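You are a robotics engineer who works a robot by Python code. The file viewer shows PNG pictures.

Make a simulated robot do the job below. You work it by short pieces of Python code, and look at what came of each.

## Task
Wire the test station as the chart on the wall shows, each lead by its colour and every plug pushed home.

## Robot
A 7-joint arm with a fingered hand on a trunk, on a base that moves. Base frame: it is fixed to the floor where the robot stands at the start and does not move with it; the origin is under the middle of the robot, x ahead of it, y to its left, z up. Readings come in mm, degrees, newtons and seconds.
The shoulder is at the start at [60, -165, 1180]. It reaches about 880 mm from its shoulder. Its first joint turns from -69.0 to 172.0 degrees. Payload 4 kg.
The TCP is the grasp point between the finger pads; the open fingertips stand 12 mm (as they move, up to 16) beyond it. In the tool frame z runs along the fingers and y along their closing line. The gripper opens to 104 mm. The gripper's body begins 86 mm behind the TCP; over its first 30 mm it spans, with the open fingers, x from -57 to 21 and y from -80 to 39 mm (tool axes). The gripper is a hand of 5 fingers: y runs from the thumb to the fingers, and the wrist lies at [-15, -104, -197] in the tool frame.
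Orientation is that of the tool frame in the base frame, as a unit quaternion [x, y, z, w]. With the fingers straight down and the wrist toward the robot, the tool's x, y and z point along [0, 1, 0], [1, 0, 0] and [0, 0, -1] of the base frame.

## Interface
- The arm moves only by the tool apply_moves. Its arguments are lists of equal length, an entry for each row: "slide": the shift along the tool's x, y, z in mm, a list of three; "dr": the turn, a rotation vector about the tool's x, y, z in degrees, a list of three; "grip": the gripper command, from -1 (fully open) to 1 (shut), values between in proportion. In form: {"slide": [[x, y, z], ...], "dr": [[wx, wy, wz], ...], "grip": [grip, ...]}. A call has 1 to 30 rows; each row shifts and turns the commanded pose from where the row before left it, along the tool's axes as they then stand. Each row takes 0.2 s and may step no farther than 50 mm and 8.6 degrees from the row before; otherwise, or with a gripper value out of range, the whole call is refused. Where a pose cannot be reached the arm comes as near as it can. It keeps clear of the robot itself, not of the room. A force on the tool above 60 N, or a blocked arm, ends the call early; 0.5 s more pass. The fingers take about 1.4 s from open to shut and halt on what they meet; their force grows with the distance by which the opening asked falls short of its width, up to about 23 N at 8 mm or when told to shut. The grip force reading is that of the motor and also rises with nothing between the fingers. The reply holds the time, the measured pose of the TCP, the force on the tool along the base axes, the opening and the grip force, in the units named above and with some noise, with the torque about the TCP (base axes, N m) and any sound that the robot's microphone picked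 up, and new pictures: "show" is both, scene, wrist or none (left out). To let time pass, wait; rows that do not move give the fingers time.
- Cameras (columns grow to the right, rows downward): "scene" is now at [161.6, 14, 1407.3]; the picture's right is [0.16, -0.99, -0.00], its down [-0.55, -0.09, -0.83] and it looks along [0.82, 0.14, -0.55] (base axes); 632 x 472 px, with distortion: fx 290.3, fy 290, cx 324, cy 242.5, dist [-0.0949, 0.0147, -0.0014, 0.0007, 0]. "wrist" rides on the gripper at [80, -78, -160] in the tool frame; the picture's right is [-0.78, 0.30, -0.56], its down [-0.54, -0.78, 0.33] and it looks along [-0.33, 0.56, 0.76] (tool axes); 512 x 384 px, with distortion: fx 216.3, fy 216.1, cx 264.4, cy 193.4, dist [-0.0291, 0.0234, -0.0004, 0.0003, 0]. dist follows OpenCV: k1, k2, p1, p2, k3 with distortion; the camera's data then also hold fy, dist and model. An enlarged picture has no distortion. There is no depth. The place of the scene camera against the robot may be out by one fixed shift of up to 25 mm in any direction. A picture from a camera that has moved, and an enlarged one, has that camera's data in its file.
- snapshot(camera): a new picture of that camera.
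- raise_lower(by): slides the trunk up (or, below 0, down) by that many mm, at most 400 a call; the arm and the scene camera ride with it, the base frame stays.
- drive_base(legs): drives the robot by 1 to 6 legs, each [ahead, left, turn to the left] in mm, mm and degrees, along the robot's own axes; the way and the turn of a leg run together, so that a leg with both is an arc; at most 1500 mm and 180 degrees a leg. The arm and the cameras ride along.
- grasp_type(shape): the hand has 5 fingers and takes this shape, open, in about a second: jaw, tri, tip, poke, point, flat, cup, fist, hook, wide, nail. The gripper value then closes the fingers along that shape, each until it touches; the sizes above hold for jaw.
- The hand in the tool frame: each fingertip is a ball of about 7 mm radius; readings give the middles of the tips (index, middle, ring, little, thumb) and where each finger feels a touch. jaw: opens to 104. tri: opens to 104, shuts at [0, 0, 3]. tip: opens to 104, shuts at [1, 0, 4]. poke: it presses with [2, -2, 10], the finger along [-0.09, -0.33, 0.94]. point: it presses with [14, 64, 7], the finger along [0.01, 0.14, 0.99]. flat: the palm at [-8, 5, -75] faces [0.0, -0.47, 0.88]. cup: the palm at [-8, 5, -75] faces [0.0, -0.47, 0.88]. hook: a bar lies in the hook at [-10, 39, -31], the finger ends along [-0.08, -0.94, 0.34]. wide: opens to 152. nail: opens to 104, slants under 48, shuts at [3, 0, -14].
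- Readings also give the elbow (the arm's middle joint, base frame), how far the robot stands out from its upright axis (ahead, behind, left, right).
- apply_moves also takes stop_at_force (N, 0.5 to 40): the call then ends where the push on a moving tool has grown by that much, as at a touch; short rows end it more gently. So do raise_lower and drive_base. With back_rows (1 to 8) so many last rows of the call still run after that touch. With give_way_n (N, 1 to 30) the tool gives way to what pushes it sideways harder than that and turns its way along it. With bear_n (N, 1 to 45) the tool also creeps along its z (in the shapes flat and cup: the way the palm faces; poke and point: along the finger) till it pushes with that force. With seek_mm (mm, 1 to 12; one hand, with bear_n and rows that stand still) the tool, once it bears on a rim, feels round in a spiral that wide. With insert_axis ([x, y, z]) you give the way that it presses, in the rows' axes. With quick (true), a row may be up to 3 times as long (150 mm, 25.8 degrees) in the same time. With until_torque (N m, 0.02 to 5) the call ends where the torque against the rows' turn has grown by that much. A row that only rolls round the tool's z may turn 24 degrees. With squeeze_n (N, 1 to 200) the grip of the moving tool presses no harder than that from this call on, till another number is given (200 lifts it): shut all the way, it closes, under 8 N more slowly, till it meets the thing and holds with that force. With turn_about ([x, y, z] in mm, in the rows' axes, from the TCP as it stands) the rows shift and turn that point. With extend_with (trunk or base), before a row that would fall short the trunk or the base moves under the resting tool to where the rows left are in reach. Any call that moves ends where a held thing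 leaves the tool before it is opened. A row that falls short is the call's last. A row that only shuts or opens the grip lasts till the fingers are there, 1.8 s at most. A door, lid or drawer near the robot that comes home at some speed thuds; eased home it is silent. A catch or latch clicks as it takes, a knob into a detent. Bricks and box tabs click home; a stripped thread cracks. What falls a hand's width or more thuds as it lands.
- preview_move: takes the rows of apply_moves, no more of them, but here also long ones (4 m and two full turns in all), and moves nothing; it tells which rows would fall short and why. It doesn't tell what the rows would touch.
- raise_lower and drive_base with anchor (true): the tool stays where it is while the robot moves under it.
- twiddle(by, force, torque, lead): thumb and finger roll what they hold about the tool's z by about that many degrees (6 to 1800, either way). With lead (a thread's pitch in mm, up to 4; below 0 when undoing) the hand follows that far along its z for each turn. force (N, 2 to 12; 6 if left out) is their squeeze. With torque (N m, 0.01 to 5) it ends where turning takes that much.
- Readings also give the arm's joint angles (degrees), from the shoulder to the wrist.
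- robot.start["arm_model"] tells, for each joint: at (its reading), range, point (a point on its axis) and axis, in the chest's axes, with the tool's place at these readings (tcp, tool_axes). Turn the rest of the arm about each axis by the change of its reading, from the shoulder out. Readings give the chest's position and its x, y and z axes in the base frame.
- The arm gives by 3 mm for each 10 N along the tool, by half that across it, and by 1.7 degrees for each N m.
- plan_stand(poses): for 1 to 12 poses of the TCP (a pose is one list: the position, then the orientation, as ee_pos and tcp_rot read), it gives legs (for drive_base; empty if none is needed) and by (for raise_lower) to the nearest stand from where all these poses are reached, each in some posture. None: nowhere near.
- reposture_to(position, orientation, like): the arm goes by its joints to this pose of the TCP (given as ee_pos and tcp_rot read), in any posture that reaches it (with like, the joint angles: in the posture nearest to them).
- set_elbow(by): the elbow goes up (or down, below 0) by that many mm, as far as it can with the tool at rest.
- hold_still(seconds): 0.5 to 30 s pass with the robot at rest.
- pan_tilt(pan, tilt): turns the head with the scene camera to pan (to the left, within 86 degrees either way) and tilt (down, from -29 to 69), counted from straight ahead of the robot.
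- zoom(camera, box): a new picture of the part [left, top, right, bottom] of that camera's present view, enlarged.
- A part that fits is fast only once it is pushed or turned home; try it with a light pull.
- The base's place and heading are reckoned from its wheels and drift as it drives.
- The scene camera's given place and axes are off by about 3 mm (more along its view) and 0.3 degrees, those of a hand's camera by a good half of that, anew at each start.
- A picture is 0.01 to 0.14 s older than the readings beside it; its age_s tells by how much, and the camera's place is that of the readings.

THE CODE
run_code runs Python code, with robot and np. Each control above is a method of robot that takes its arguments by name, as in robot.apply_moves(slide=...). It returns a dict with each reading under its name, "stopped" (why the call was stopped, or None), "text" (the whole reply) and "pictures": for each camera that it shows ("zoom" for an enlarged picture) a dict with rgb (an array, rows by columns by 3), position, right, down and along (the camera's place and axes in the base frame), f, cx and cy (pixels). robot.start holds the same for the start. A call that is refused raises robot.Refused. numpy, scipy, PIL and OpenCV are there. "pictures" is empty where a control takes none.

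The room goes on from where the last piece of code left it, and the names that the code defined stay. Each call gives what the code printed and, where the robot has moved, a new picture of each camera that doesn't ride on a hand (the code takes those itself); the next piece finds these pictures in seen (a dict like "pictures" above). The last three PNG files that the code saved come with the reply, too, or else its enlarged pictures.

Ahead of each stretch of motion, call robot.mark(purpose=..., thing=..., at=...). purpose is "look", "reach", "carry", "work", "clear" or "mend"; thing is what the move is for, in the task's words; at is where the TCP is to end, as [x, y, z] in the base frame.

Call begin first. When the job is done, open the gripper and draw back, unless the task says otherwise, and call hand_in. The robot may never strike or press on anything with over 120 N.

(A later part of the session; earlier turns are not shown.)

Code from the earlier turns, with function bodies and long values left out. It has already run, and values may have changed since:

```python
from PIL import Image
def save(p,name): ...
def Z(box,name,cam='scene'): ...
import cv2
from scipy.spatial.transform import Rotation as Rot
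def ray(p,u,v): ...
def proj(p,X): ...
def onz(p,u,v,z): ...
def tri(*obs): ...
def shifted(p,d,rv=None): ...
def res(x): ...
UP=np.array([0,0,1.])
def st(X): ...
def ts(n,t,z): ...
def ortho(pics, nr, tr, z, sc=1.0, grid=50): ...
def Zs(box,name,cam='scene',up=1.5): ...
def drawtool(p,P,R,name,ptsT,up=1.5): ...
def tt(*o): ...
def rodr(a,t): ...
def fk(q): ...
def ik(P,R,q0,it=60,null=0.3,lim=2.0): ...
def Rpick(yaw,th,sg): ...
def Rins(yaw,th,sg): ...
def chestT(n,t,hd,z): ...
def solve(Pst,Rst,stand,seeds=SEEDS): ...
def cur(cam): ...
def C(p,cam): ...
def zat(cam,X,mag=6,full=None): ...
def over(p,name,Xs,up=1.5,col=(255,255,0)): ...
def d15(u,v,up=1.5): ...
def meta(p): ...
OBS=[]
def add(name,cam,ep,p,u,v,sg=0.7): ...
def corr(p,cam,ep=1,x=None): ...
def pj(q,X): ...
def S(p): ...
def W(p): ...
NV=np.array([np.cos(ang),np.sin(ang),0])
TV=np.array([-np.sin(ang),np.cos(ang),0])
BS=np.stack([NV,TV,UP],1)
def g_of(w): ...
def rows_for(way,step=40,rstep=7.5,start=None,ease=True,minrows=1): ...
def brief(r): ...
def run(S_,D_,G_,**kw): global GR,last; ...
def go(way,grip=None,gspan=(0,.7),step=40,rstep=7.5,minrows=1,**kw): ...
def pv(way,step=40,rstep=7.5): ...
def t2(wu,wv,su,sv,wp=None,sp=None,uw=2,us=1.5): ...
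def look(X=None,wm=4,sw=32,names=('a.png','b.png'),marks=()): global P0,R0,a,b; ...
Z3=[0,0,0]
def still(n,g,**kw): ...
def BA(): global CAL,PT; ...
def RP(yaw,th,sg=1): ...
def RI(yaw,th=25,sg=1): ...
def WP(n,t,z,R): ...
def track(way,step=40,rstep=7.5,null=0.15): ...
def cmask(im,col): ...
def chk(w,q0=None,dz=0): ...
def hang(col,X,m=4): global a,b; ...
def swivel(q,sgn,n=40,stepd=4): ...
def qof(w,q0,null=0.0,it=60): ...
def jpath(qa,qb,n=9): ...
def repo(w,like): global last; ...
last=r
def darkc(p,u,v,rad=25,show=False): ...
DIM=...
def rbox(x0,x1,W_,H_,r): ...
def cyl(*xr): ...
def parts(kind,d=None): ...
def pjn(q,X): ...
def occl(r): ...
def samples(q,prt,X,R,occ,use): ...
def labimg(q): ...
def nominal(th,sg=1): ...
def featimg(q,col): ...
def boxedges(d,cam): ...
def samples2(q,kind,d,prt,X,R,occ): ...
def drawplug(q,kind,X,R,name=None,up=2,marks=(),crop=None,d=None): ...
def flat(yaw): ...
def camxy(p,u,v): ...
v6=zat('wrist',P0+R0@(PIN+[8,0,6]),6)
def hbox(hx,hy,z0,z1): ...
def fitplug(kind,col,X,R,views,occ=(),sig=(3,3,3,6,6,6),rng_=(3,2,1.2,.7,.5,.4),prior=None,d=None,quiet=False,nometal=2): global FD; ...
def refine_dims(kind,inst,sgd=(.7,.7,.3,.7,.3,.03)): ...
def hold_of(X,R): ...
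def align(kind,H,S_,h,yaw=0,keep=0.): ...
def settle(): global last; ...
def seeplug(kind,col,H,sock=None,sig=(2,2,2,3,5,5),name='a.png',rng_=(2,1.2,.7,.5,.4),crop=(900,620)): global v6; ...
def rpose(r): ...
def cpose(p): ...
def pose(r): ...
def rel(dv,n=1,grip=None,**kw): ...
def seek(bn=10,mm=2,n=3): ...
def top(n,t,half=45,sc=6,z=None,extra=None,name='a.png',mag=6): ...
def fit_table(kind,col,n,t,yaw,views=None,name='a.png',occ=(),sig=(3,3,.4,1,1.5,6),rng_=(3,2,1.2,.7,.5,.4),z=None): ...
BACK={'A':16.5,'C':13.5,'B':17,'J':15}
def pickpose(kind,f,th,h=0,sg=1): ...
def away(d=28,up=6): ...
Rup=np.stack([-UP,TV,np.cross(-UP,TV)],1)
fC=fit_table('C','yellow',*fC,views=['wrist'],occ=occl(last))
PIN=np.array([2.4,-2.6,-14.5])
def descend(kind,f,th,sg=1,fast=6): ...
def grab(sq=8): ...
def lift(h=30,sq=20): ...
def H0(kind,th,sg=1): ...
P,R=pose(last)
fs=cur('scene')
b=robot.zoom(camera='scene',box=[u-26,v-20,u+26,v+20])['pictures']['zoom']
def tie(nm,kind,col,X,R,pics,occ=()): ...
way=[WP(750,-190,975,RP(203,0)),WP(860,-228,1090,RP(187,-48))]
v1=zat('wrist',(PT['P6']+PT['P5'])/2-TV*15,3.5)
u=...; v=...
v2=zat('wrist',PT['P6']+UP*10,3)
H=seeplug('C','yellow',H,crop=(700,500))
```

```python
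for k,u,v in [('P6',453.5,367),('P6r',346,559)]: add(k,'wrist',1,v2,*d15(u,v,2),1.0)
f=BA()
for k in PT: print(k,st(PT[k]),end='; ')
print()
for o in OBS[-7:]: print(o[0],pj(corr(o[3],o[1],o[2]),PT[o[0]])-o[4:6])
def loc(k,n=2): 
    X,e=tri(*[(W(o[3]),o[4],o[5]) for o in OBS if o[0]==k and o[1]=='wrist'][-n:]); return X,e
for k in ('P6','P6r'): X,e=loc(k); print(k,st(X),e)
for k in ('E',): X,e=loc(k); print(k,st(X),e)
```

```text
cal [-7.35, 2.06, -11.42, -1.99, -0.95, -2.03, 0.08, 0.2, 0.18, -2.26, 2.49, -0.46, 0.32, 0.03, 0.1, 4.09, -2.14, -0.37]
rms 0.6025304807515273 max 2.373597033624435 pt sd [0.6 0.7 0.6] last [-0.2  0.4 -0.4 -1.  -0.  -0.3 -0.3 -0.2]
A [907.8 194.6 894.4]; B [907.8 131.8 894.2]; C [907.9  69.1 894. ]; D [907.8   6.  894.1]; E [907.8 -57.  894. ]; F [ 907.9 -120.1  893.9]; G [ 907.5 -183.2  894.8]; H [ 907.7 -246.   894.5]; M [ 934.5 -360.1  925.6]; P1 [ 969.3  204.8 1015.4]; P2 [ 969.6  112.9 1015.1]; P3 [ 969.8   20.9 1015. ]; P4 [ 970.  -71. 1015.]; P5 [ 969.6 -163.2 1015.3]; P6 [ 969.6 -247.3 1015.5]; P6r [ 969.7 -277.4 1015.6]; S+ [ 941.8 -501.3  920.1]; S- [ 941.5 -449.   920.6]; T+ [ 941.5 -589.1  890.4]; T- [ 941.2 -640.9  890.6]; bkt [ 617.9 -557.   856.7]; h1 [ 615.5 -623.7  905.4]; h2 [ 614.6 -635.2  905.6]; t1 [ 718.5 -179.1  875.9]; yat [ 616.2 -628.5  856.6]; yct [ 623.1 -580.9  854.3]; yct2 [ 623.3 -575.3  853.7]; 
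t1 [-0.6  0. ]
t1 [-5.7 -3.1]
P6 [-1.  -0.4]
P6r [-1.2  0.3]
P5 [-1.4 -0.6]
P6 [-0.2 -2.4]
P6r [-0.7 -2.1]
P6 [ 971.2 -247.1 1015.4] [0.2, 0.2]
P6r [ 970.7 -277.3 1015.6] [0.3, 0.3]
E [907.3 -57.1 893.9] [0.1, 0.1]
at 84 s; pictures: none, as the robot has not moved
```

```python
def seeplug(kind,col,H,sock=None,sig=(2,2,2,2,5,4),name='a.png',rng_=(2,1.2,.7,.5,.4),crop=(760,520),zoff=None,zs=.35,nometal=2,sg=1):
    global v6
    P0,R0=pose(last); X,R=P0+R0@H[0],R0@H[1]; v6=zat('wrist',X-R[:,0]*3,6); q=W(v6)
    zo={'A':4.3,'C':4.6,'B':2.3,'J':3.0}[kind] if zoff is None else zoff
    def pr(X,R): 
        Z=R[:,2]*np.sign(R[:,2]@R0[:,2]); return np.array([((X-(P0+R0@PIN))@Z-zo)/(zs*.3)])
    X,R=fitplug(kind,col,X,R,[q],occl(last),sig=sig,rng_=rng_,prior=pr if zs else None,nometal=nometal)
    drawplug(q,kind,X,R,name,crop=crop,marks=[] if sock is None else [sock])
    H=(R0.T@(X-P0),R0.T@R); A=(BS.T@R)*57.3; tip=X+R[:,0]*DIM[kind]['l']
    print('in tool',H[0],'pitch %.1f'%np.degrees(np.arctan2(H[1][2,0],abs(H[1][0,0]))),'back %.1f'%((H[0]-PIN)@H[1][:,0]),'| tip',st(tip),'axis n,t deg',A[:2,0],'yaw %.1f'%(-A[0,1]*np.sign(A[1,1])), '' if sock is None else ('tip-socket',st(tip-sock)))
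    return H
SK={k:v.copy() for k,v in PT.items()}; SK['P6']=ts(970.6,-247.1,1015.45)
Hs=(np.array([15.3,-3.5,-5.5]),nominal(19)@Rot.from_rotvec([np.radians(3.5),0,0]).as_matrix())
H=seeplug('C','yellow',Hs,SK['P6'])
w=align('C',H,SK['P6'],3.5); print(st(w[0]))
```

```text
fit d [ 0.9 -0.1  0.2  4.1  0.2  2.7] n 95 med 0.37 px
in tool [16.1 -3.7 -5.1] pitch 19.1 back 15.9 | tip [ 970.7 -247.  1052.2] axis n,t deg [-2.   2.7] yaw -7.4 ('tip-socket', array([ 0.1,  0.1, 36.8]))
[ 980.  -241.5 1038.7]
at 84 s; pictures: a.png
```

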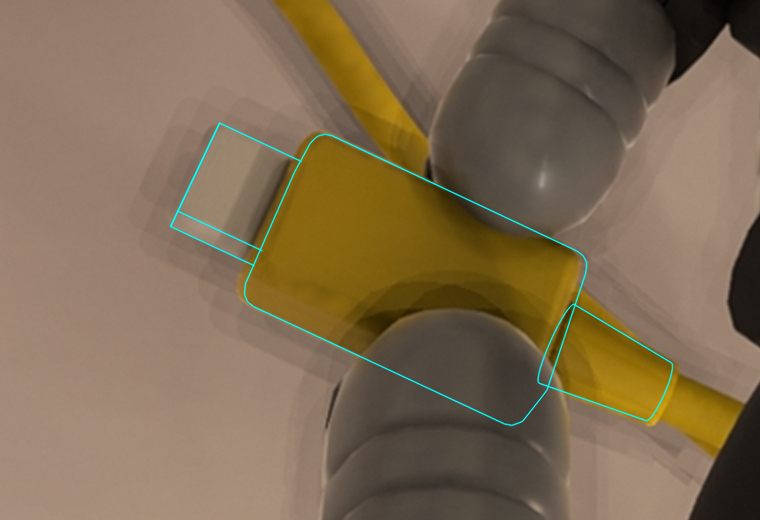

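```python
Hs=(np.array([16.,-3.5,-5.5]),nominal(17.5)@Rot.from_rotvec([np.radians(3.5),0,np.radians(1.5)]).as_matrix())
H=seeplug('C','yellow',Hs,SK['P6'],sig=(2,2,2,.3,2,2))
w=align('C',H,SK['P6'],3.5)
r=go([w],step=10,rstep=2); settle()
H=seeplug('C','yellow',H,SK['P6'],sig=(2,2,2,.3,2,2),name='b.png',crop=(900,620))
```

```text
fit d [ 0.2 -0.1  0.4  0.1 -1.2  1.4] n 93 med 0.48 px
in tool [16.1 -3.6 -5.1] pitch 18.8 back 15.9 | tip [ 970.7 -246.9 1052.2] axis n,t deg [-2.3  2.7] yaw -3.5 ('tip-socket', array([ 0.1,  0.2, 36.8]))
t 85.6 tcp [ 979.5 -241.4 1037.4] F [-1.  -0.3  0.7] w 5.3 ff 9.3 q [42, 65, -63, 106, 10, -11, -22] stopped None
   | touch: [[0.4, 3.8, -9.7], -, -, -, [1.7, -7.7, -9.3]]
   | joints allow a turn about the tool's z of: [100.0, -220.0]
   rows 4 err [-0.8  0.8 -1.3] [ 0.3  0.3 -0.1]
fit d [ 0.5  0.2  0.5  0.1 -2.   0.9] n 84 med 0.45 px
in tool [16.4 -3.4 -4.4] pitch 20.8 back 16.6 | tip [ 970.7 -245.7 1016.9] axis n,t deg [1.8 1.3] yaw -0.2 ('tip-socket', array([0.1, 1.4, 1.4]))
at 86 s; pictures: scene, a.png, b.png
```

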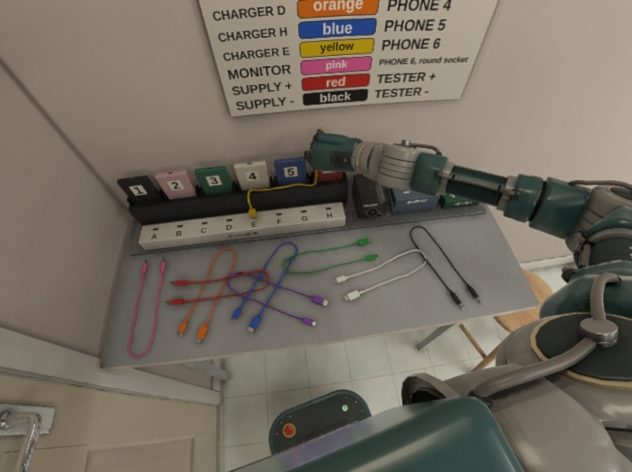

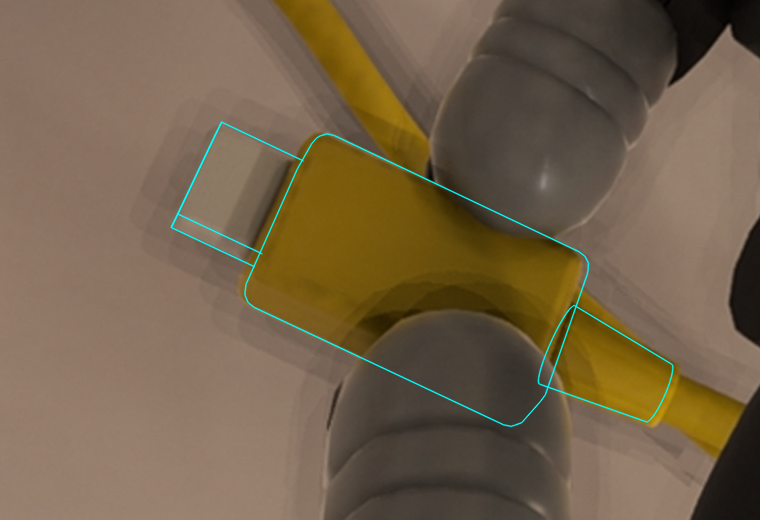

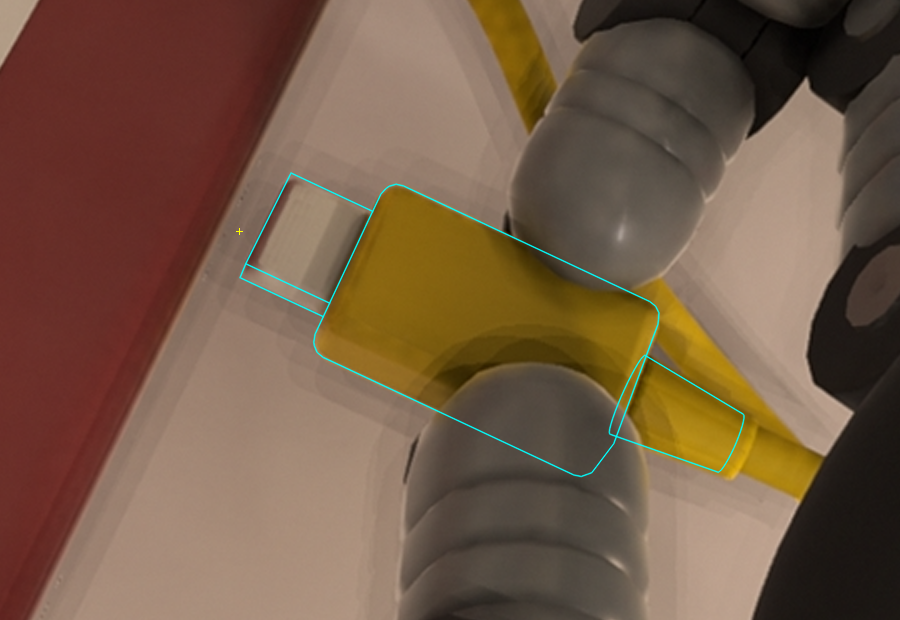

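```python
robot.mark(purpose='work',thing='yellow lead, phone plug into phone 6',at=(pose(last)[0]-UP*9).tolist())
def push(dn,dt,depth,F=8,step=1.2):
    R=rpose(last)[1]; n=int(np.ceil(depth/step)); L=[(dn,dt,0)] if np.hypot(dn,dt)>.25 else []
    L+=[(0,0,-depth/n)]*n; rows=[R.T@(BS@np.array(d)) for d in L]
    return run(rows,[Z3]*len(rows),[1]*len(rows),stop_at_force=F)
r=push(0,-1.3,11,7)
H2=seeplug('C','yellow',H,SK['P6'],sig=(3,2,2,.3,2,2),nometal=99,rng_=(3,2,1.2,.7,.5,.4),crop=(900,620))
```

```text
t 88.8 tcp [ 980.7 -242.6 1032.8] F [-0.9  1.3  1.2] w 5.6 ff 20.2 q [42, 64, -63, 106, 10, -11, -22] stopped stopped in row 11: the force on the tool changed by as much as was asked; the commanded pose now lies on the row's line, as far along as the tool got
   | touch: [[1.8, 5.0, -8.8], -, -, -, [-0.1, -8.7, -10.0]]
   | joints allow a turn about the tool's z of: [100.0, -220.0]
   | stopped in row 11: the force on the tool changed by as much as was asked; the commanded pose now lies on the row's line, as far along as the tool got
fit d [-0.8 -0.2  0.4  0.  -1.5 -3.3] n 38 med 0.35 px
in tool [15.5 -3.7 -4.3] pitch 22.1 back 16.0 | tip [ 972.2 -247.7 1013.3] axis n,t deg [ 3.2 -2.3] yaw -0.3 ('tip-socket', array([ 1.6, -0.6, -2.1]))
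at 89 s; pictures: scene, a.png
```

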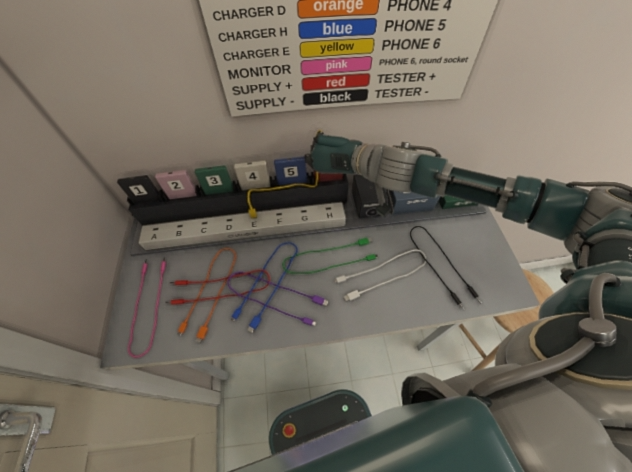

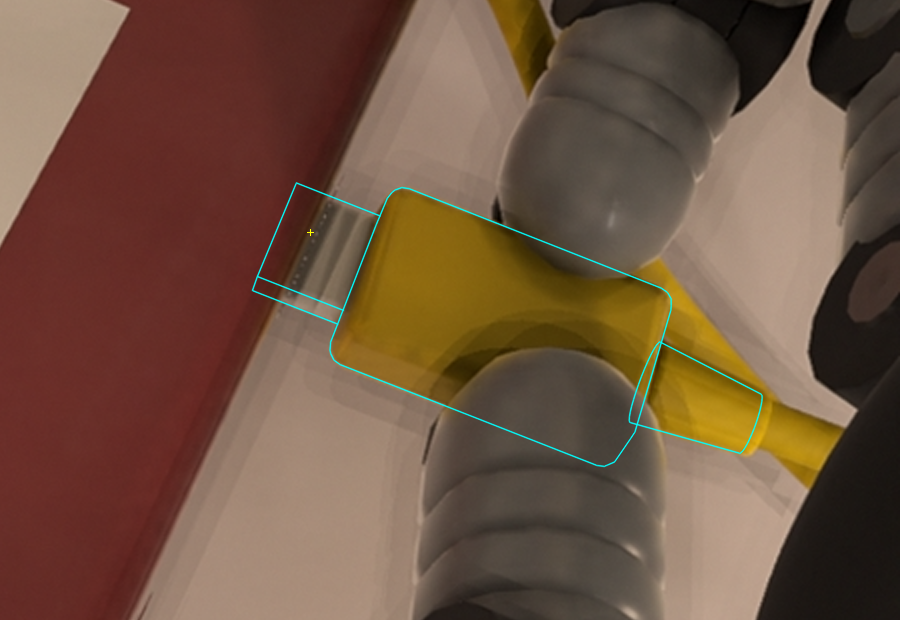

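```python
r=seek(11,1.5)
H2=seeplug('C','yellow',H2,SK['P6'],sig=(4,2,2,.3,2,2),nometal=99,rng_=(3,2,1.2,.7,.5,.4),crop=(900,620))
```

```text
t 92.3 tcp [ 978.  -242.2 1021.4] F [-2.3 -0.5  3.5] w 4.8 ff 19.7 q [41, 64, -63, 105, 9, -10, -22] stopped stopped in row 3: it sank and bears again, or is held from two sides; the commanded pose is now the measured one
   | mean force: [-1.19, 0.81, 5.78]
   | touch: [[-0.4, 4.9, -6.7], -, -, -, [-2.2, -7.7, -8.3]]
   | joints allow a turn about the tool's z of: [100.0, -220.0]
   | the tool went since the first touch: [-1.6, 0.6, -9.4]
   | stopped in row 3: it sank and bears again, or is held from two sides; the commanded pose is now the measured one
fit d [ 1.6 -2.1  0.2  0.  -0.8 -0.5] n 24 med 0.70 px
in tool [17.  -5.8 -3.6] pitch 22.8 back 17.7 | tip [ 969.9 -249.7 1000.6] axis n,t deg [ 3.7 -3.2] yaw -0.1 ('tip-socket', array([ -0.7,  -2.6, -14.9]))
at 92 s; pictures: scene, a.png
```

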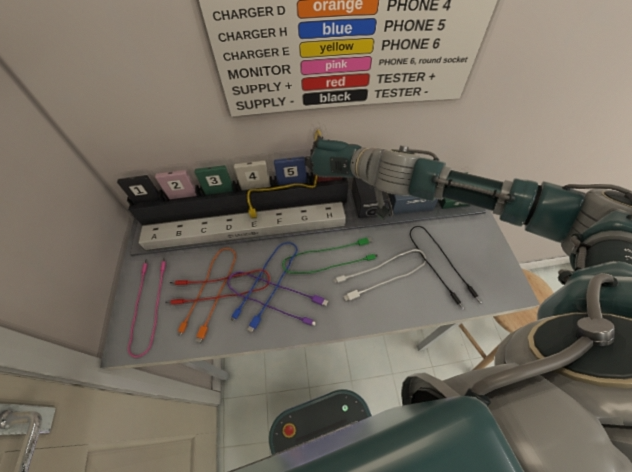

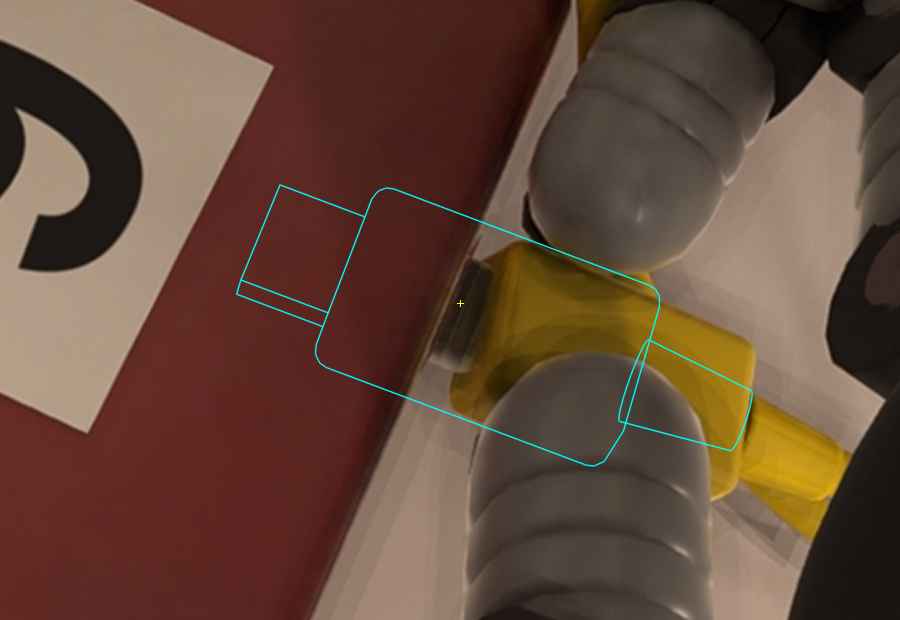

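```python
settle(); brief(last); print(last['fingertips'])
P0,R0=pose(last); q=W(zat('wrist',SK['P6']+UP*12,6))
ims=[]
for tilt in (-8,-20):
    Rg=Rot.from_rotvec(TV*np.radians(-tilt)).as_matrix()@Rup
    X,R=fitplug('C','yellow',SK['P6']+UP*3+NV*1,Rg,[q],occl(last),sig=(3,2,1,3,8,4),nometal=99)
    print('start',(BS.T@Rg)[:,0]*57.3,'front',st(X-SK['P6']),'tip',st(X+R[:,0]*6.4-SK['P6']),(BS.T@R)[:,0]*57.3); ims.append(drawplug(q,'C',X,R,crop=(700,460),marks=[SK['P6']]))
Image.fromarray(np.vstack(ims)).save('a.png')
save(zat('scene',SK['P6']+UP*30,6),'b.png')
Image.fromarray(cv2.resize(np.clip(np.asarray(q['rgb'])[90:300,130:410]*1.6,0,255).astype(np.uint8),None,fx=3.5,fy=3.5,interpolation=cv2.INTER_CUBIC)).save('c.png')
```

```text
t 92.8 tcp [ 977.8 -242.3 1021.8] F [-1.7 -1.8  3.9] w 4.7 ff 19.9 q [41, 64, -62, 105, 9, -10, -22] stopped None
   | mean force: [-1.8, -0.79, 3.78]
   | touch: [[0.0, 3.4, -7.1], -, -, -, [-1.2, -7.9, -8.1]]
[[3.1, 9.5, -11.6], [-9.5, -1.6, -59.9], [-25.2, -4.1, -65.9], [-36.7, -5.0, -71.3], [0.2, -12.3, -15.2]]
fit d [ 1.   0.   0.5 -0.4  5.7 -8. ] n 32 med 0.26 px
start [ -8.   -0.  -56.7] front [1.3 0.  2. ] tip [-0.2 -0.9 -4.2] [-13.5  -8.  -55.1]
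fit d [ 1.  -0.1  0.3 -0.4 -5.5 -8.4] n 32 med 0.35 px
start [-19.6   0.  -53.8] front [ 1.  -0.1  2. ] tip [-0.6 -1.1 -4.2] [-14.1  -8.3 -54.9]
at 93 s; pictures: scene, a.png, b.png, c.png
```

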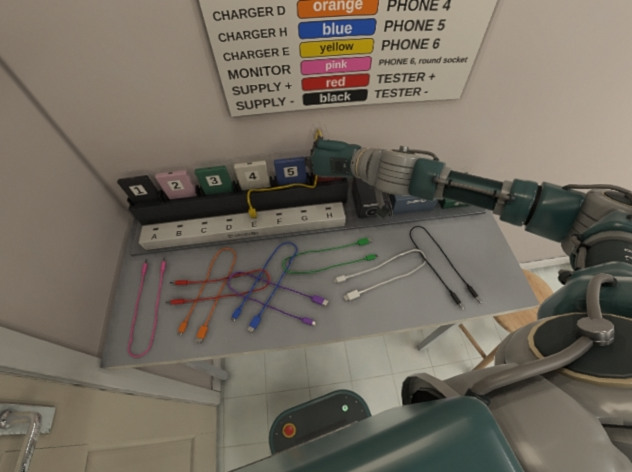

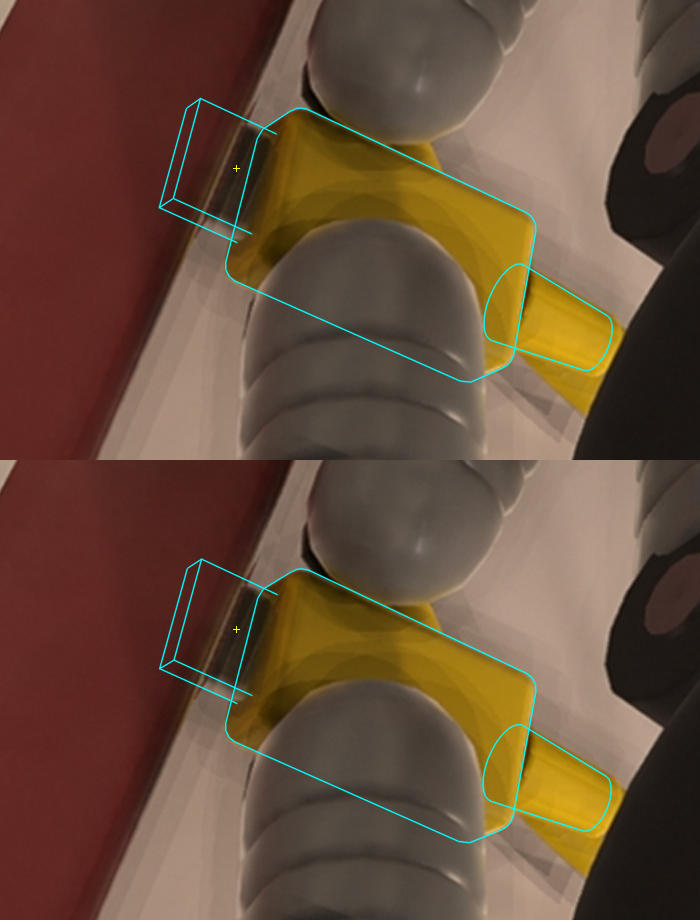

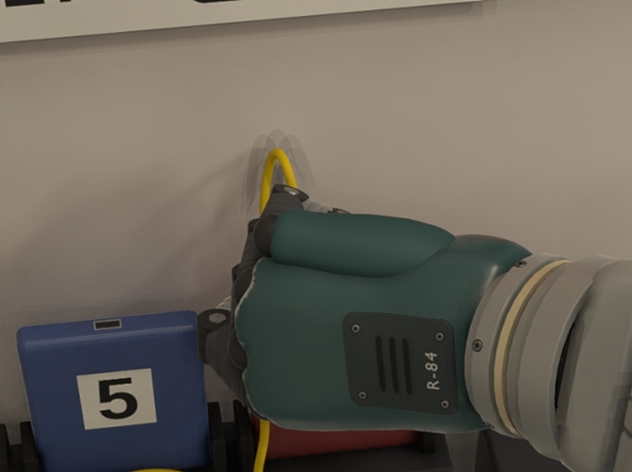

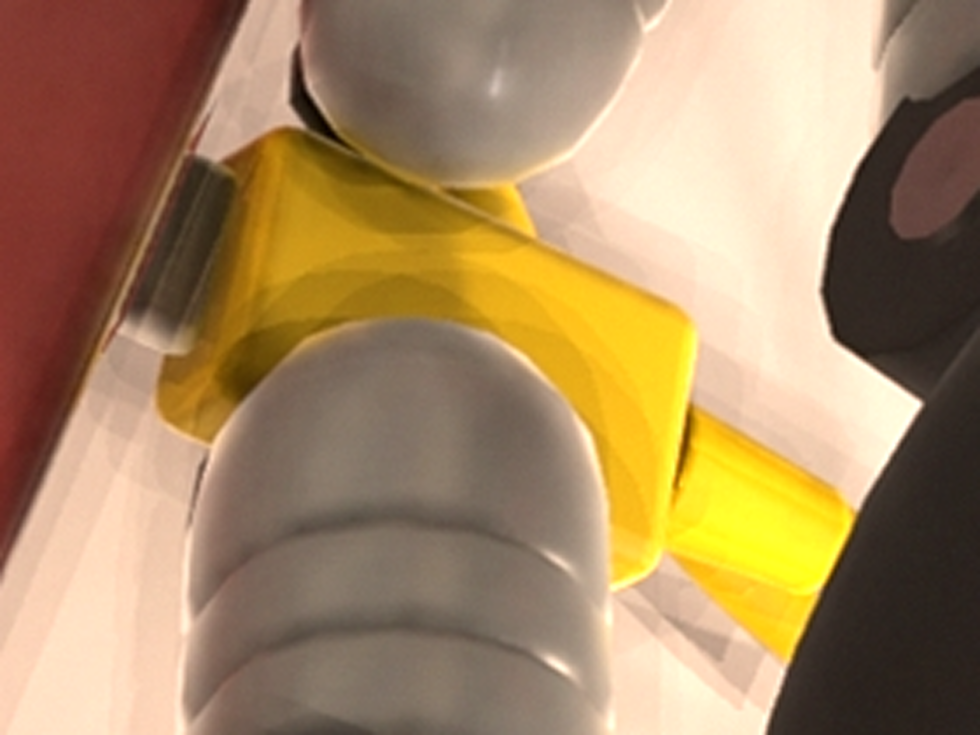

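```python
print('in tool',R0.T@(X-P0),'Z off',(X-(P0+R0@PIN))@R[:,2],'back',(X-(P0+R0@PIN))@R[:,0],'pin',st(P0+R0@PIN-SK['P6']))
robot.mark(purpose='mend',thing='yellow lead, phone plug into phone 6',at=(P0+ts(-3,-1.5,-1)).tolist())
r=rel((-3,-1.6,-1.2),4); settle(); brief(last)
def seated(kind,col,key,X=None,R=None,name='a.png',sig=(3,2,1,3,8,4),crop=(700,460),occ=True,mag=6):
    S_=SK[key]; q=W(zat('wrist',S_+UP*12,mag))
    if X is None: X,R=S_+UP*1.2,Rup
    X,R=fitplug(kind,col,X,R,[q],occl(last) if occ else (),sig=sig,nometal=99)
    print(key,'front-socket',st(X-S_),'axis n,t deg',(BS.T@R)[:2,0]*57.3); drawplug(q,kind,X,R,name,crop=crop,marks=[S_]); return X,R
X,R=seated('C','yellow','P6',X,R)
```

```text
in tool [ 6.5 -4.2 -4.7] Z off 9.500599611590253 back 4.9897618210369945 pin [-7.1  1.3  9. ]
t 93.8 tcp [ 977.1 -241.8 1023.4] F [-0.5  1.3  5.7] w 4.1 ff 19.9 q [40, 64, -62, 105, 9, -10, -22] stopped None
   | touch: [[-0.5, 5.0, -6.9], -, -, -, [-1.9, -8.8, -7.7]]
   | joints allow a turn about the tool's z of: [100.0, -220.0]
t 94.3 tcp [ 976.9 -241.7 1023.3] F [-1.   1.   4.8] w 4.1 ff 20.4 q [40, 64, -62, 105, 9, -10, -22] stopped None
   | mean force: [-0.99, 0.62, 5.2]
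   | touch: [[-0.8, 4.7, -6.8], -, -, -, [-2.5, -8.6, -7.9]]
fit d [-1.7  0.4 -0.2  0.  -5.4 -0.1] n 31 med 0.37 px
P6 front-socket [1.2 0.5 3.6] axis n,t deg [-8.9 -8.3]
at 94 s; pictures: scene, a.png
```

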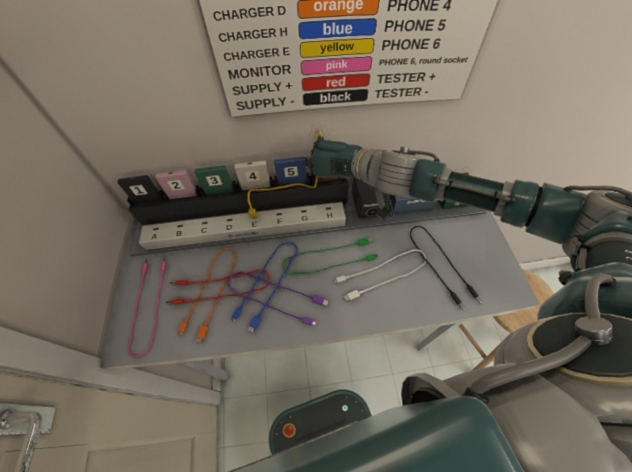

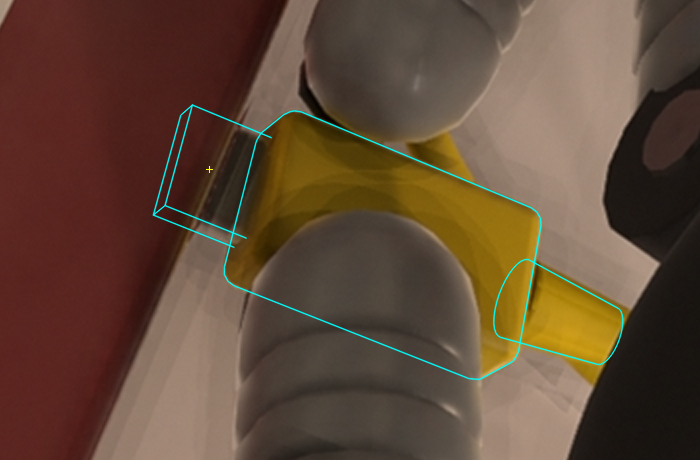

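```python
r=rel((0.5,0,2.2),2)
r=still(1,g_of(16)); settle(); brief(last); print(last['fingertips'])
X,R=seated('C','yellow','P6',X,R,crop=(800,560))
P0,R0=pose(last); print('pin-socket',st(P0+R0@PIN-SK['P6']))
```

```text
t 94.7 tcp [ 976.  -240.2 1023.4] F [-1.7  2.1  1.9] w 4.1 ff 19.4 q [40, 64, -62, 105, 9, -10, -22] stopped None
   | touch: [[-1.1, 3.6, -7.6], -, -, -, [-3.1, -7.7, -7.1]]
   | joints allow a turn about the tool's z of: [100.0, -220.0]
t 96.0 tcp [ 978.2 -241.7 1021.7] F [0.6 0.7 0.1] w 17.8 ff 0.2 q [40, 64, -62, 105, 9, -10, -22] stopped None
   | mean force: [-0.36, 0.43, 1.3]
   | joints allow a turn about the tool's z of: [100.0, -220.0]
t 96.5 tcp [ 978.3 -241.5 1021.7] F [-0.7  0.3  0.1] w 17.2 ff 0.0 q [40, 64, -62, 105, 9, -10, -22] stopped None
   | mean force: [0.1, 0.39, 0.21]
[[2.8, 15.9, -13.9], [-8.1, -3.0, -47.4], [-25.6, -6.8, -56.3], [-35.0, -8.0, -62.1], [2.9, -16.5, -14.7]]
fit d [ 0.6  0.6  0.   1.1 -2.4 -1.5] n 32 med 0.18 px
P6 front-socket [1.1 1.  2.9] axis n,t deg [-6.4 -9.7]
pin-socket [-6.6  2.2  8.9]
at 97 s; pictures: scene, a.png
```

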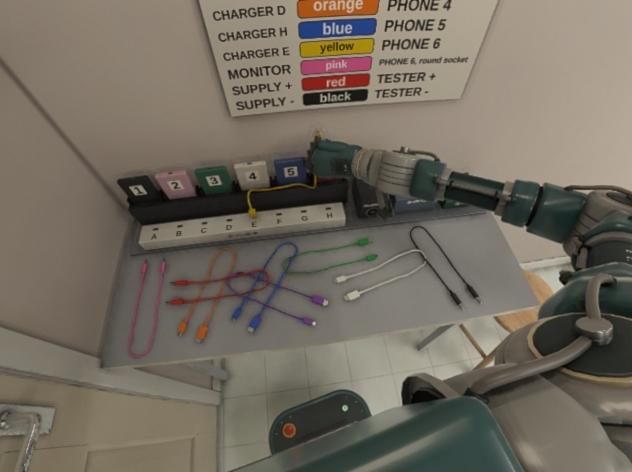

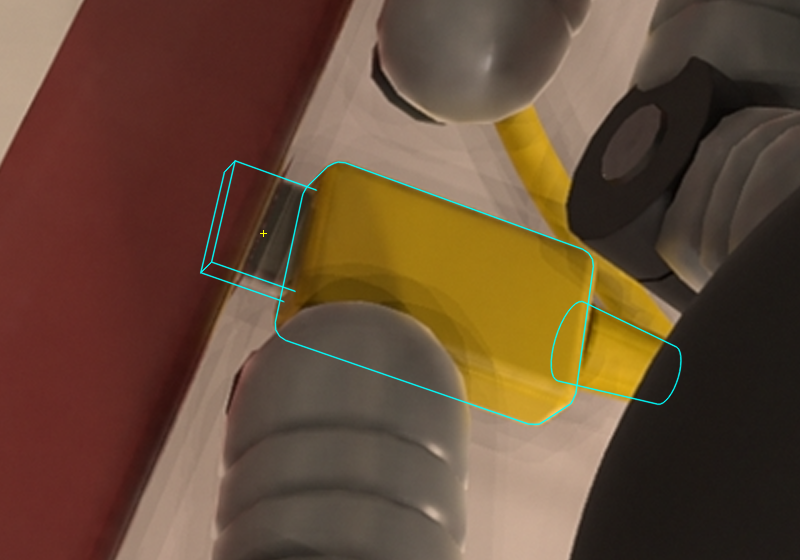

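```python
r=rel((7.6,1.0,8.0),3); r=still(2,1.0,squeeze_n=16); settle(); brief(last); print(last['fingertips'])
X,R=seated('C','yellow','P6',X,R,crop=(800,560))
P0,R0=pose(last); print('pin-socket',st(P0+R0@PIN-SK['P6']),'Z off',(X-(P0+R0@PIN))@R[:,2],'back',(X-(P0+R0@PIN))@R[:,0])
```

```text
t 97.5 tcp [ 984.8 -242.2 1031.8] F [-0.2 -0.6 -0.2] w 17.2 ff 0.1 q [44, 64, -65, 104, 11, -10, -22] stopped None
   | joints allow a turn about the tool's z of: [100.0, -220.0]
t 99.0 tcp [ 984.9 -239.1 1032.2] F [1.  2.3 2.8] w 6.6 ff 15.5 q [44, 64, -65, 105, 11, -10, -22] stopped None
   | mean force: [-0.15, 0.31, 0.38]
   | touch: [[7.1, 5.2, -12.7], -, -, -, [4.8, -6.9, -13.3]]
   | joints allow a turn about the tool's z of: [100.0, -220.0]
t 99.7 tcp [ 984.3 -239.7 1033.2] F [0.9 4.7 3.2] w 5.5 ff 15.4 q [44, 64, -65, 104, 11, -10, -22] stopped None
   | mean force: [0.11, 4.88, 2.9]
   | touch: [[10.0, 5.0, -12.6], -, -, -, [4.1, -6.3, -14.4]]
[[10.2, 8.9, -12.7], [-7.4, -2.5, -58.3], [-24.7, -5.0, -64.7], [-35.7, -6.0, -70.8], [3.5, -11.3, -16.2]]
fit d [-0.7  0.6 -0.3  0.2 -8.  -3.2] n 37 med 0.39 px
P6 front-socket [0.8 1.7 3.5] axis n,t deg [  1.7 -12.6]
pin-socket [-0.6  4.  20.3] Z off 0.914823256380192 back 16.963407852020755
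at 100 s; pictures: scene, a.png
```

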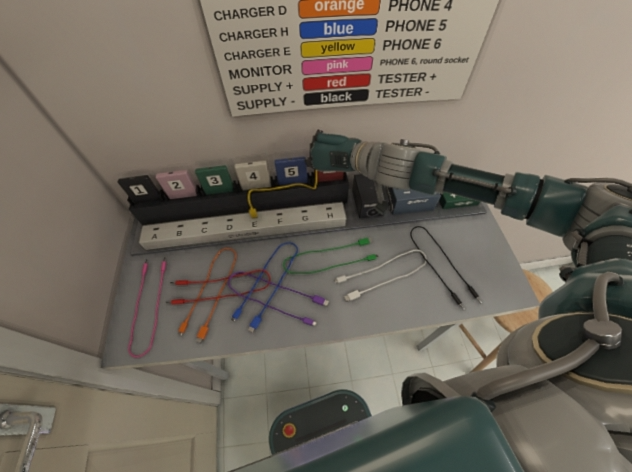

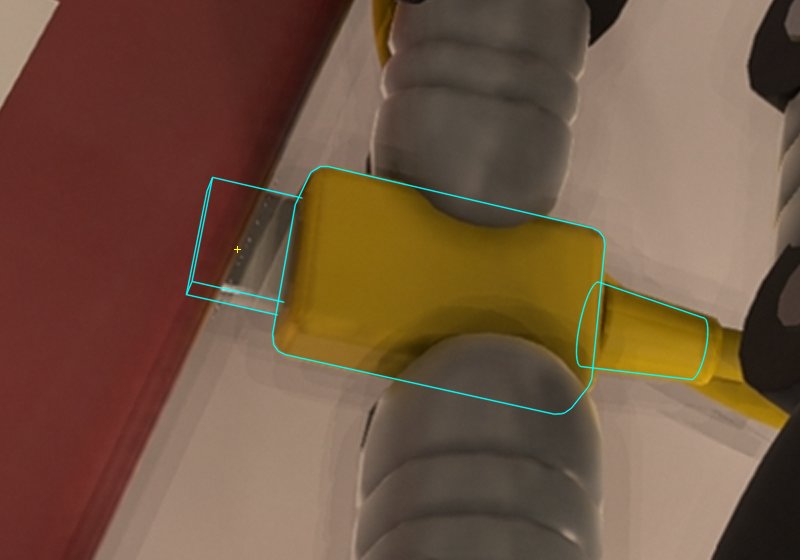

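```python
r=still(1,g_of(17)); settle()
P0,R0=pose(last); d=np.array([-0.2,5.0,31.5])-st(P0+R0@PIN-SK['P6']); print(d)
X,R=seated('C','yellow','P6',X,R,crop=(800,560),name='b.png')
r=rel(d,3); r=still(2,1.0,squeeze_n=8); settle(); brief(last); print(last['fingertips'])
X,R=seated('C','yellow','P6',X,R,crop=(800,560))
P0,R0=pose(last); print('pin-socket',st(P0+R0@PIN-SK['P6']))
```

```text
t 102.7 tcp [ 986.1 -239.4 1034.1] F [0.  0.  0.2] w 18.2 ff 0.1 q [45, 64, -65, 105, 12, -11, -22] stopped None
   | mean force: [0.17, -0.1, -0.59]
   | joints allow a turn about the tool's z of: [100.0, -220.0]
[-1.2  0.7 10.6]
fit d [-0.  -0.4  0.6  1.5  3.9 -1.2] n 59 med 0.32 px
P6 front-socket [1.4 1.4 3.6] axis n,t deg [ -2.2 -13.9]
t 104.1 tcp [ 983.6 -242.5 1040.5] F [ 0.4 -0.  -0.2] w 18.2 ff 0.0 q [46, 65, -66, 106, 12, -11, -22] stopped None
   | joints allow a turn about the tool's z of: [100.0, -220.0]
t 105.4 tcp [ 983.8 -242.1 1040.6] F [ 0.5 -0.4  0.6] w 12.0 ff 4.2 q [46, 65, -66, 106, 12, -11, -22] stopped None
   | mean force: [-0.15, 0.26, 0.58]
   | touch: [[6.0, 7.6, -12.6], -, -, -, [4.8, -4.2, -15.1]]
   | joints allow a turn about the tool's z of: [100.0, -220.0]
t 106.0 tcp [ 983.7 -242.1 1040.7] F [0.3 1.1 0. ] w 10.8 ff 4.1 q [46, 65, -66, 106, 12, -11, -22] stopped None
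   | mean force: [0.02, 0.48, 0.48]
   | touch: [[6.5, 8.6, -12.9], -, -, -, [5.0, -4.8, -14.9]]
[[3.7, 13.5, -14.5], [-8.8, -2.4, -54.0], [-24.3, -6.6, -60.8], [-35.9, -6.8, -66.0], [2.5, -11.2, -15.6]]
fit d [ 0.3 -0.7 -0.4  0.9 -3.7  5.4] n 67 med 0.36 px
P6 front-socket [1.1 0.6 3.5] axis n,t deg [ 1.5 -8.6]
pin-socket [-1.2  1.5 27.9]
at 106 s; pictures: scene, b.png, a.png
```

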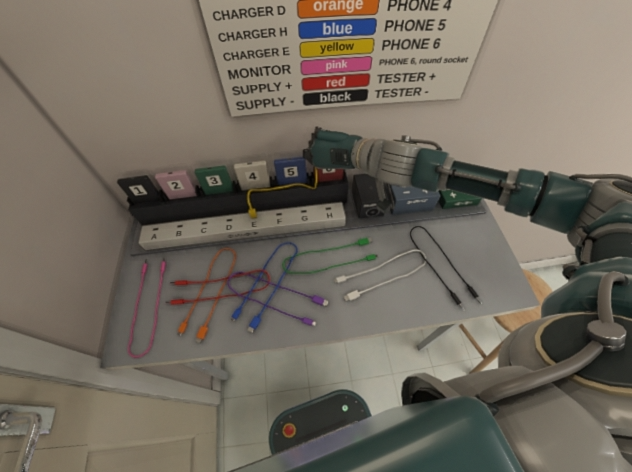

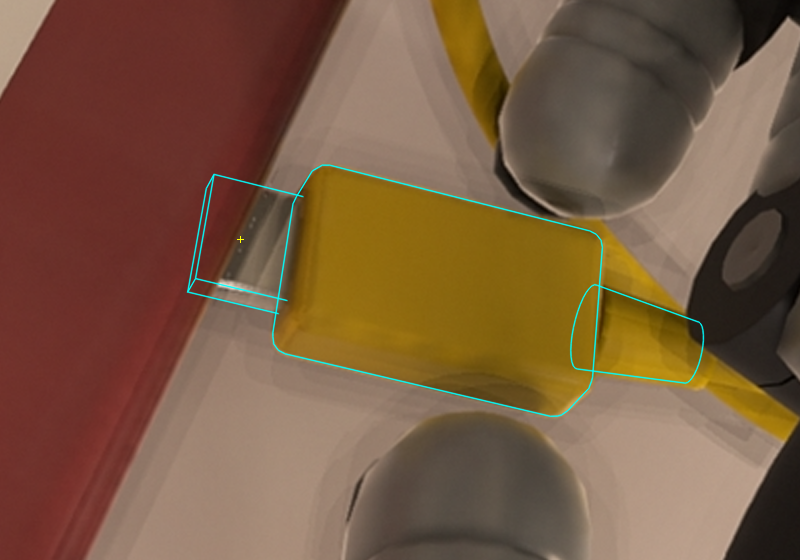

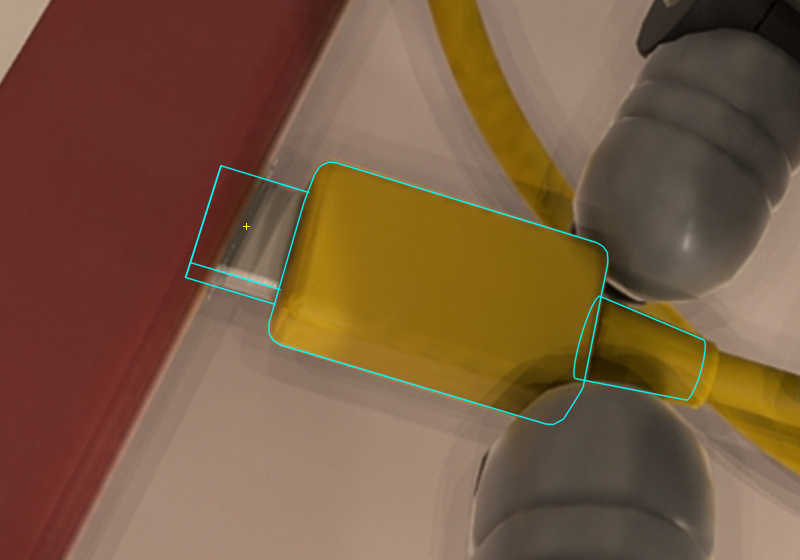

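```python
r=rel((0.6,-2.2,3.2),4,squeeze_n=9); r=still(2,1.0); settle(); brief(last); print(last['fingertips'])
X,R=seated('C','yellow','P6',X,R,crop=(860,560))
P0,R0=pose(last); print('pin-socket',st(P0+R0@PIN-SK['P6']))
```

```text
t 107.3 tcp [ 984.  -244.4 1044.1] F [-0.   0.3 -0.1] w 9.2 ff 4.8 q [47, 65, -67, 106, 13, -11, -22] stopped None
   | touch: [[7.1, 7.4, -7.6], -, -, -, [6.4, -5.2, -8.9]]
   | joints allow a turn about the tool's z of: [100.0, -220.0]
t 108.2 tcp [ 983.9 -244.4 1044.2] F [ 0.5  0.5 -0.8] w 7.7 ff 4.3 q [47, 65, -67, 106, 13, -11, -22] stopped None
   | mean force: [-0.24, 0.25, 0.17]
   | touch: [[5.9, 7.8, -7.5], -, -, -, [6.1, -4.9, -8.9]]
   | joints allow a turn about the tool's z of: [100.0, -220.0]
t 108.7 tcp [ 983.9 -244.4 1044.2] F [-0.5  0.5  0.6] w 7.6 ff 4.3 q [47, 65, -67, 106, 13, -11, -22] stopped None
   | mean force: [-0.09, 0.62, 0.78]
   | touch: [[7.9, 6.7, -7.3], -, -, -, [6.6, -5.0, -9.3]]
[[2.6, 12.2, -13.6], [-8.1, -3.0, -55.9], [-25.4, -5.2, -62.8], [-36.2, -6.2, -68.8], [3.2, -9.7, -15.0]]
fit d [-0.5 -1.2 -0.7  0.2  2.8  4.1] n 65 med 0.34 px
P6 front-socket [ 0.4 -0.6  4.1] axis n,t deg [-1.2 -4.5]
pin-socket [-1.  -0.7 31.4]
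at 109 s; pictures: scene, a.png
```

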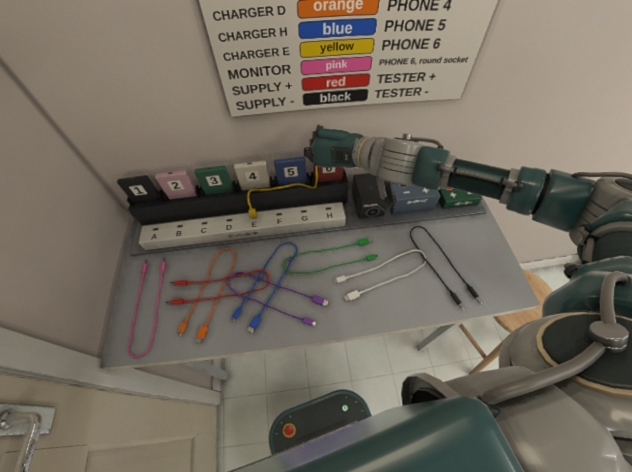

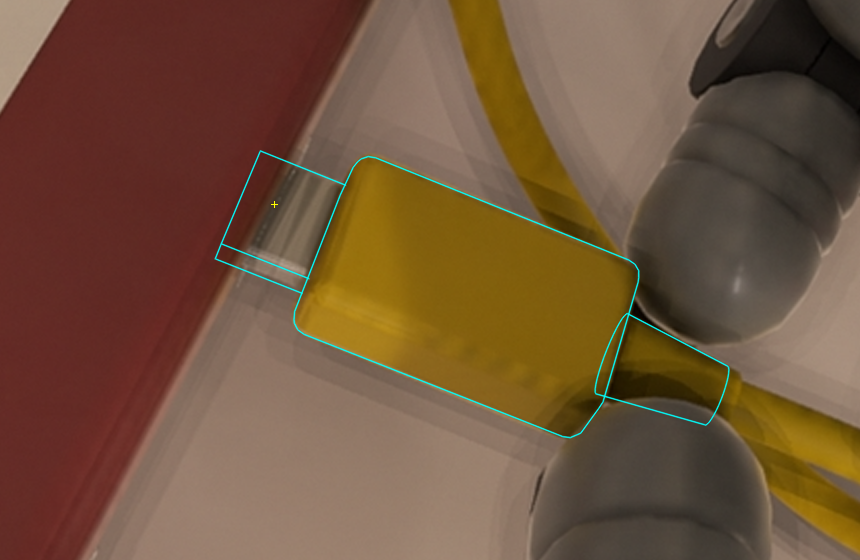

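```python
R_=rpose(last)[1]; L=[(0.2,-1.0,0)]+[(0,0,-1.2)]*11; rows=[R_.T@(BS@np.array(d)) for d in L]
r=run(rows,[Z3]*len(rows),[1]*len(rows),stop_at_force=11,squeeze_n=14); settle(); brief(last); print(last['fingertips'])
X,R=seated('C','yellow','P6',X-UP*1.5,R,crop=(860,560))
P0,R0=pose(last); print('pin-socket',st(P0+R0@PIN-SK['P6']))
```

```text
t 111.2 tcp [ 983.5 -244.3 1042.2] F [0.3 1.5 3.1] w 5.9 ff 13.8 q [46, 65, -66, 106, 12, -10, -22] stopped stopped in row 10: the force on the tool changed by as much as was asked; the commanded pose now lies on the row's line, as far along as the tool got
   | touch: [[5.7, 7.2, -12.9], -, -, -, [6.1, -2.9, -10.3]]
   | joints allow a turn about the tool's z of: [100.0, -220.0]
   | stopped in row 10: the force on the tool changed by as much as was asked; the commanded pose now lies on the row's line, as far along as the tool got
t 111.7 tcp [ 983.7 -245.  1041.2] F [1.3 1.3 3.2] w 5.9 ff 13.5 q [46, 65, -66, 106, 13, -10, -22] stopped None
   | mean force: [0.44, 0.69, 2.42]
   | touch: [[6.8, 6.9, -12.8], -, -, -, [6.8, -3.3, -9.8]]
[[4.1, 10.4, -14.6], [-8.2, -2.8, -58.2], [-25.2, -4.1, -65.0], [-37.0, -4.7, -70.8], [3.4, -8.0, -15.7]]
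fit d [ 1.4  1.  -0.7 -1.3 -3.2 -1.4] n 56 med 0.35 px
P6 front-socket [-0.3  0.3  1.1] axis n,t deg [ 2.  -5.9]
pin-socket [-1.2 -1.4 28.3]
at 112 s; pictures: scene, a.png
```

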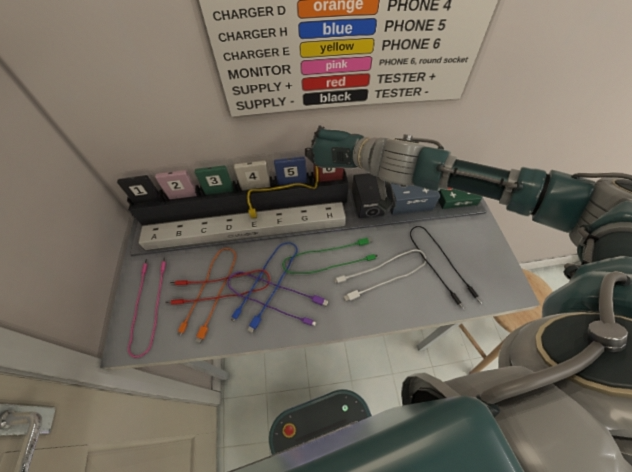

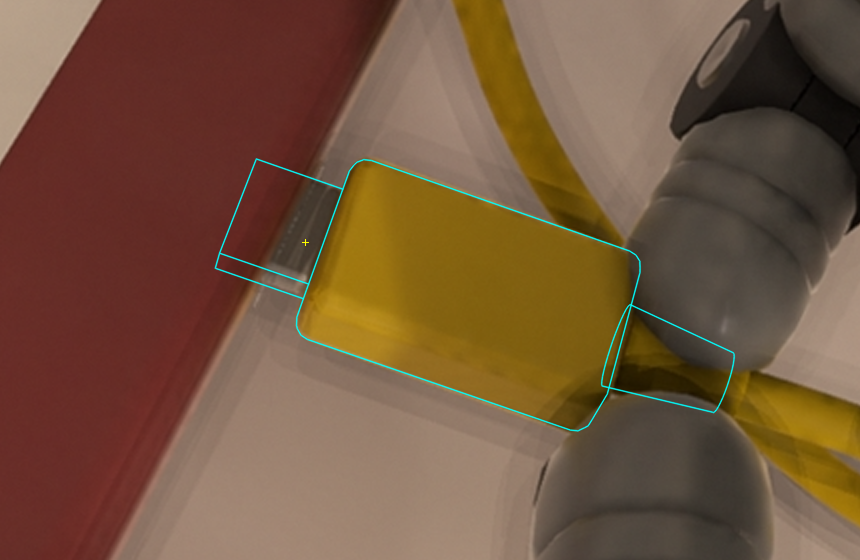

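```python
r=rel((0.6,-3.0,0),3); settle(); brief(last)
X,R=seated('C','yellow','P6',X,R,crop=(860,560))
P0,R0=pose(last); print('pin-socket',st(P0+R0@PIN-SK['P6']))
fs=cur('scene'); ims=[]
for Xw in (SK['P5'],SK['P4'],ts(645,120,854),ts(668,0,854),SK['D'],ts(627,78,855)):
    u,v=proj(S(fs),Xw)[0]; p=robot.zoom(camera='scene',box=[u-12,v-9,u+12,v+9])['pictures']['zoom']; ims.append(cv2.resize(np.asarray(p['rgb']).astype(np.uint8),(316,236)))
Image.fromarray(np.vstack([np.hstack(ims[:3]),np.hstack(ims[3:])])).save('b.png')
```

```text
t 112.5 tcp [ 984.  -248.2 1042. ] F [0.3 0.8 2.2] w 5.5 ff 13.7 q [47, 66, -67, 106, 13, -10, -22] stopped None
   | touch: [[6.8, 7.0, -12.7], -, -, -, [7.2, -2.9, -9.8]]
   | joints allow a turn about the tool's z of: [100.0, -220.0]
t 113.2 tcp [ 983.8 -247.6 1042.4] F [0.6 1.8 4.3] w 3.2 ff 13.8 q [47, 66, -66, 106, 13, -10, -22] stopped None
   | mean force: [0.06, 1.79, 3.11]
   | touch: [[6.9, 5.8, -13.6], -, -, -, [4.1, -0.7, -14.3]]
fit d [-0.1 -0.9  0.  -0.3  0.8  6.3] n 60 med 0.36 px
P6 front-socket [-0.3 -0.6  1.4] axis n,t deg [1.1 0.4]
pin-socket [-1.1 -3.9 29.5]
at 113 s; pictures: scene, a.png, b.png
```

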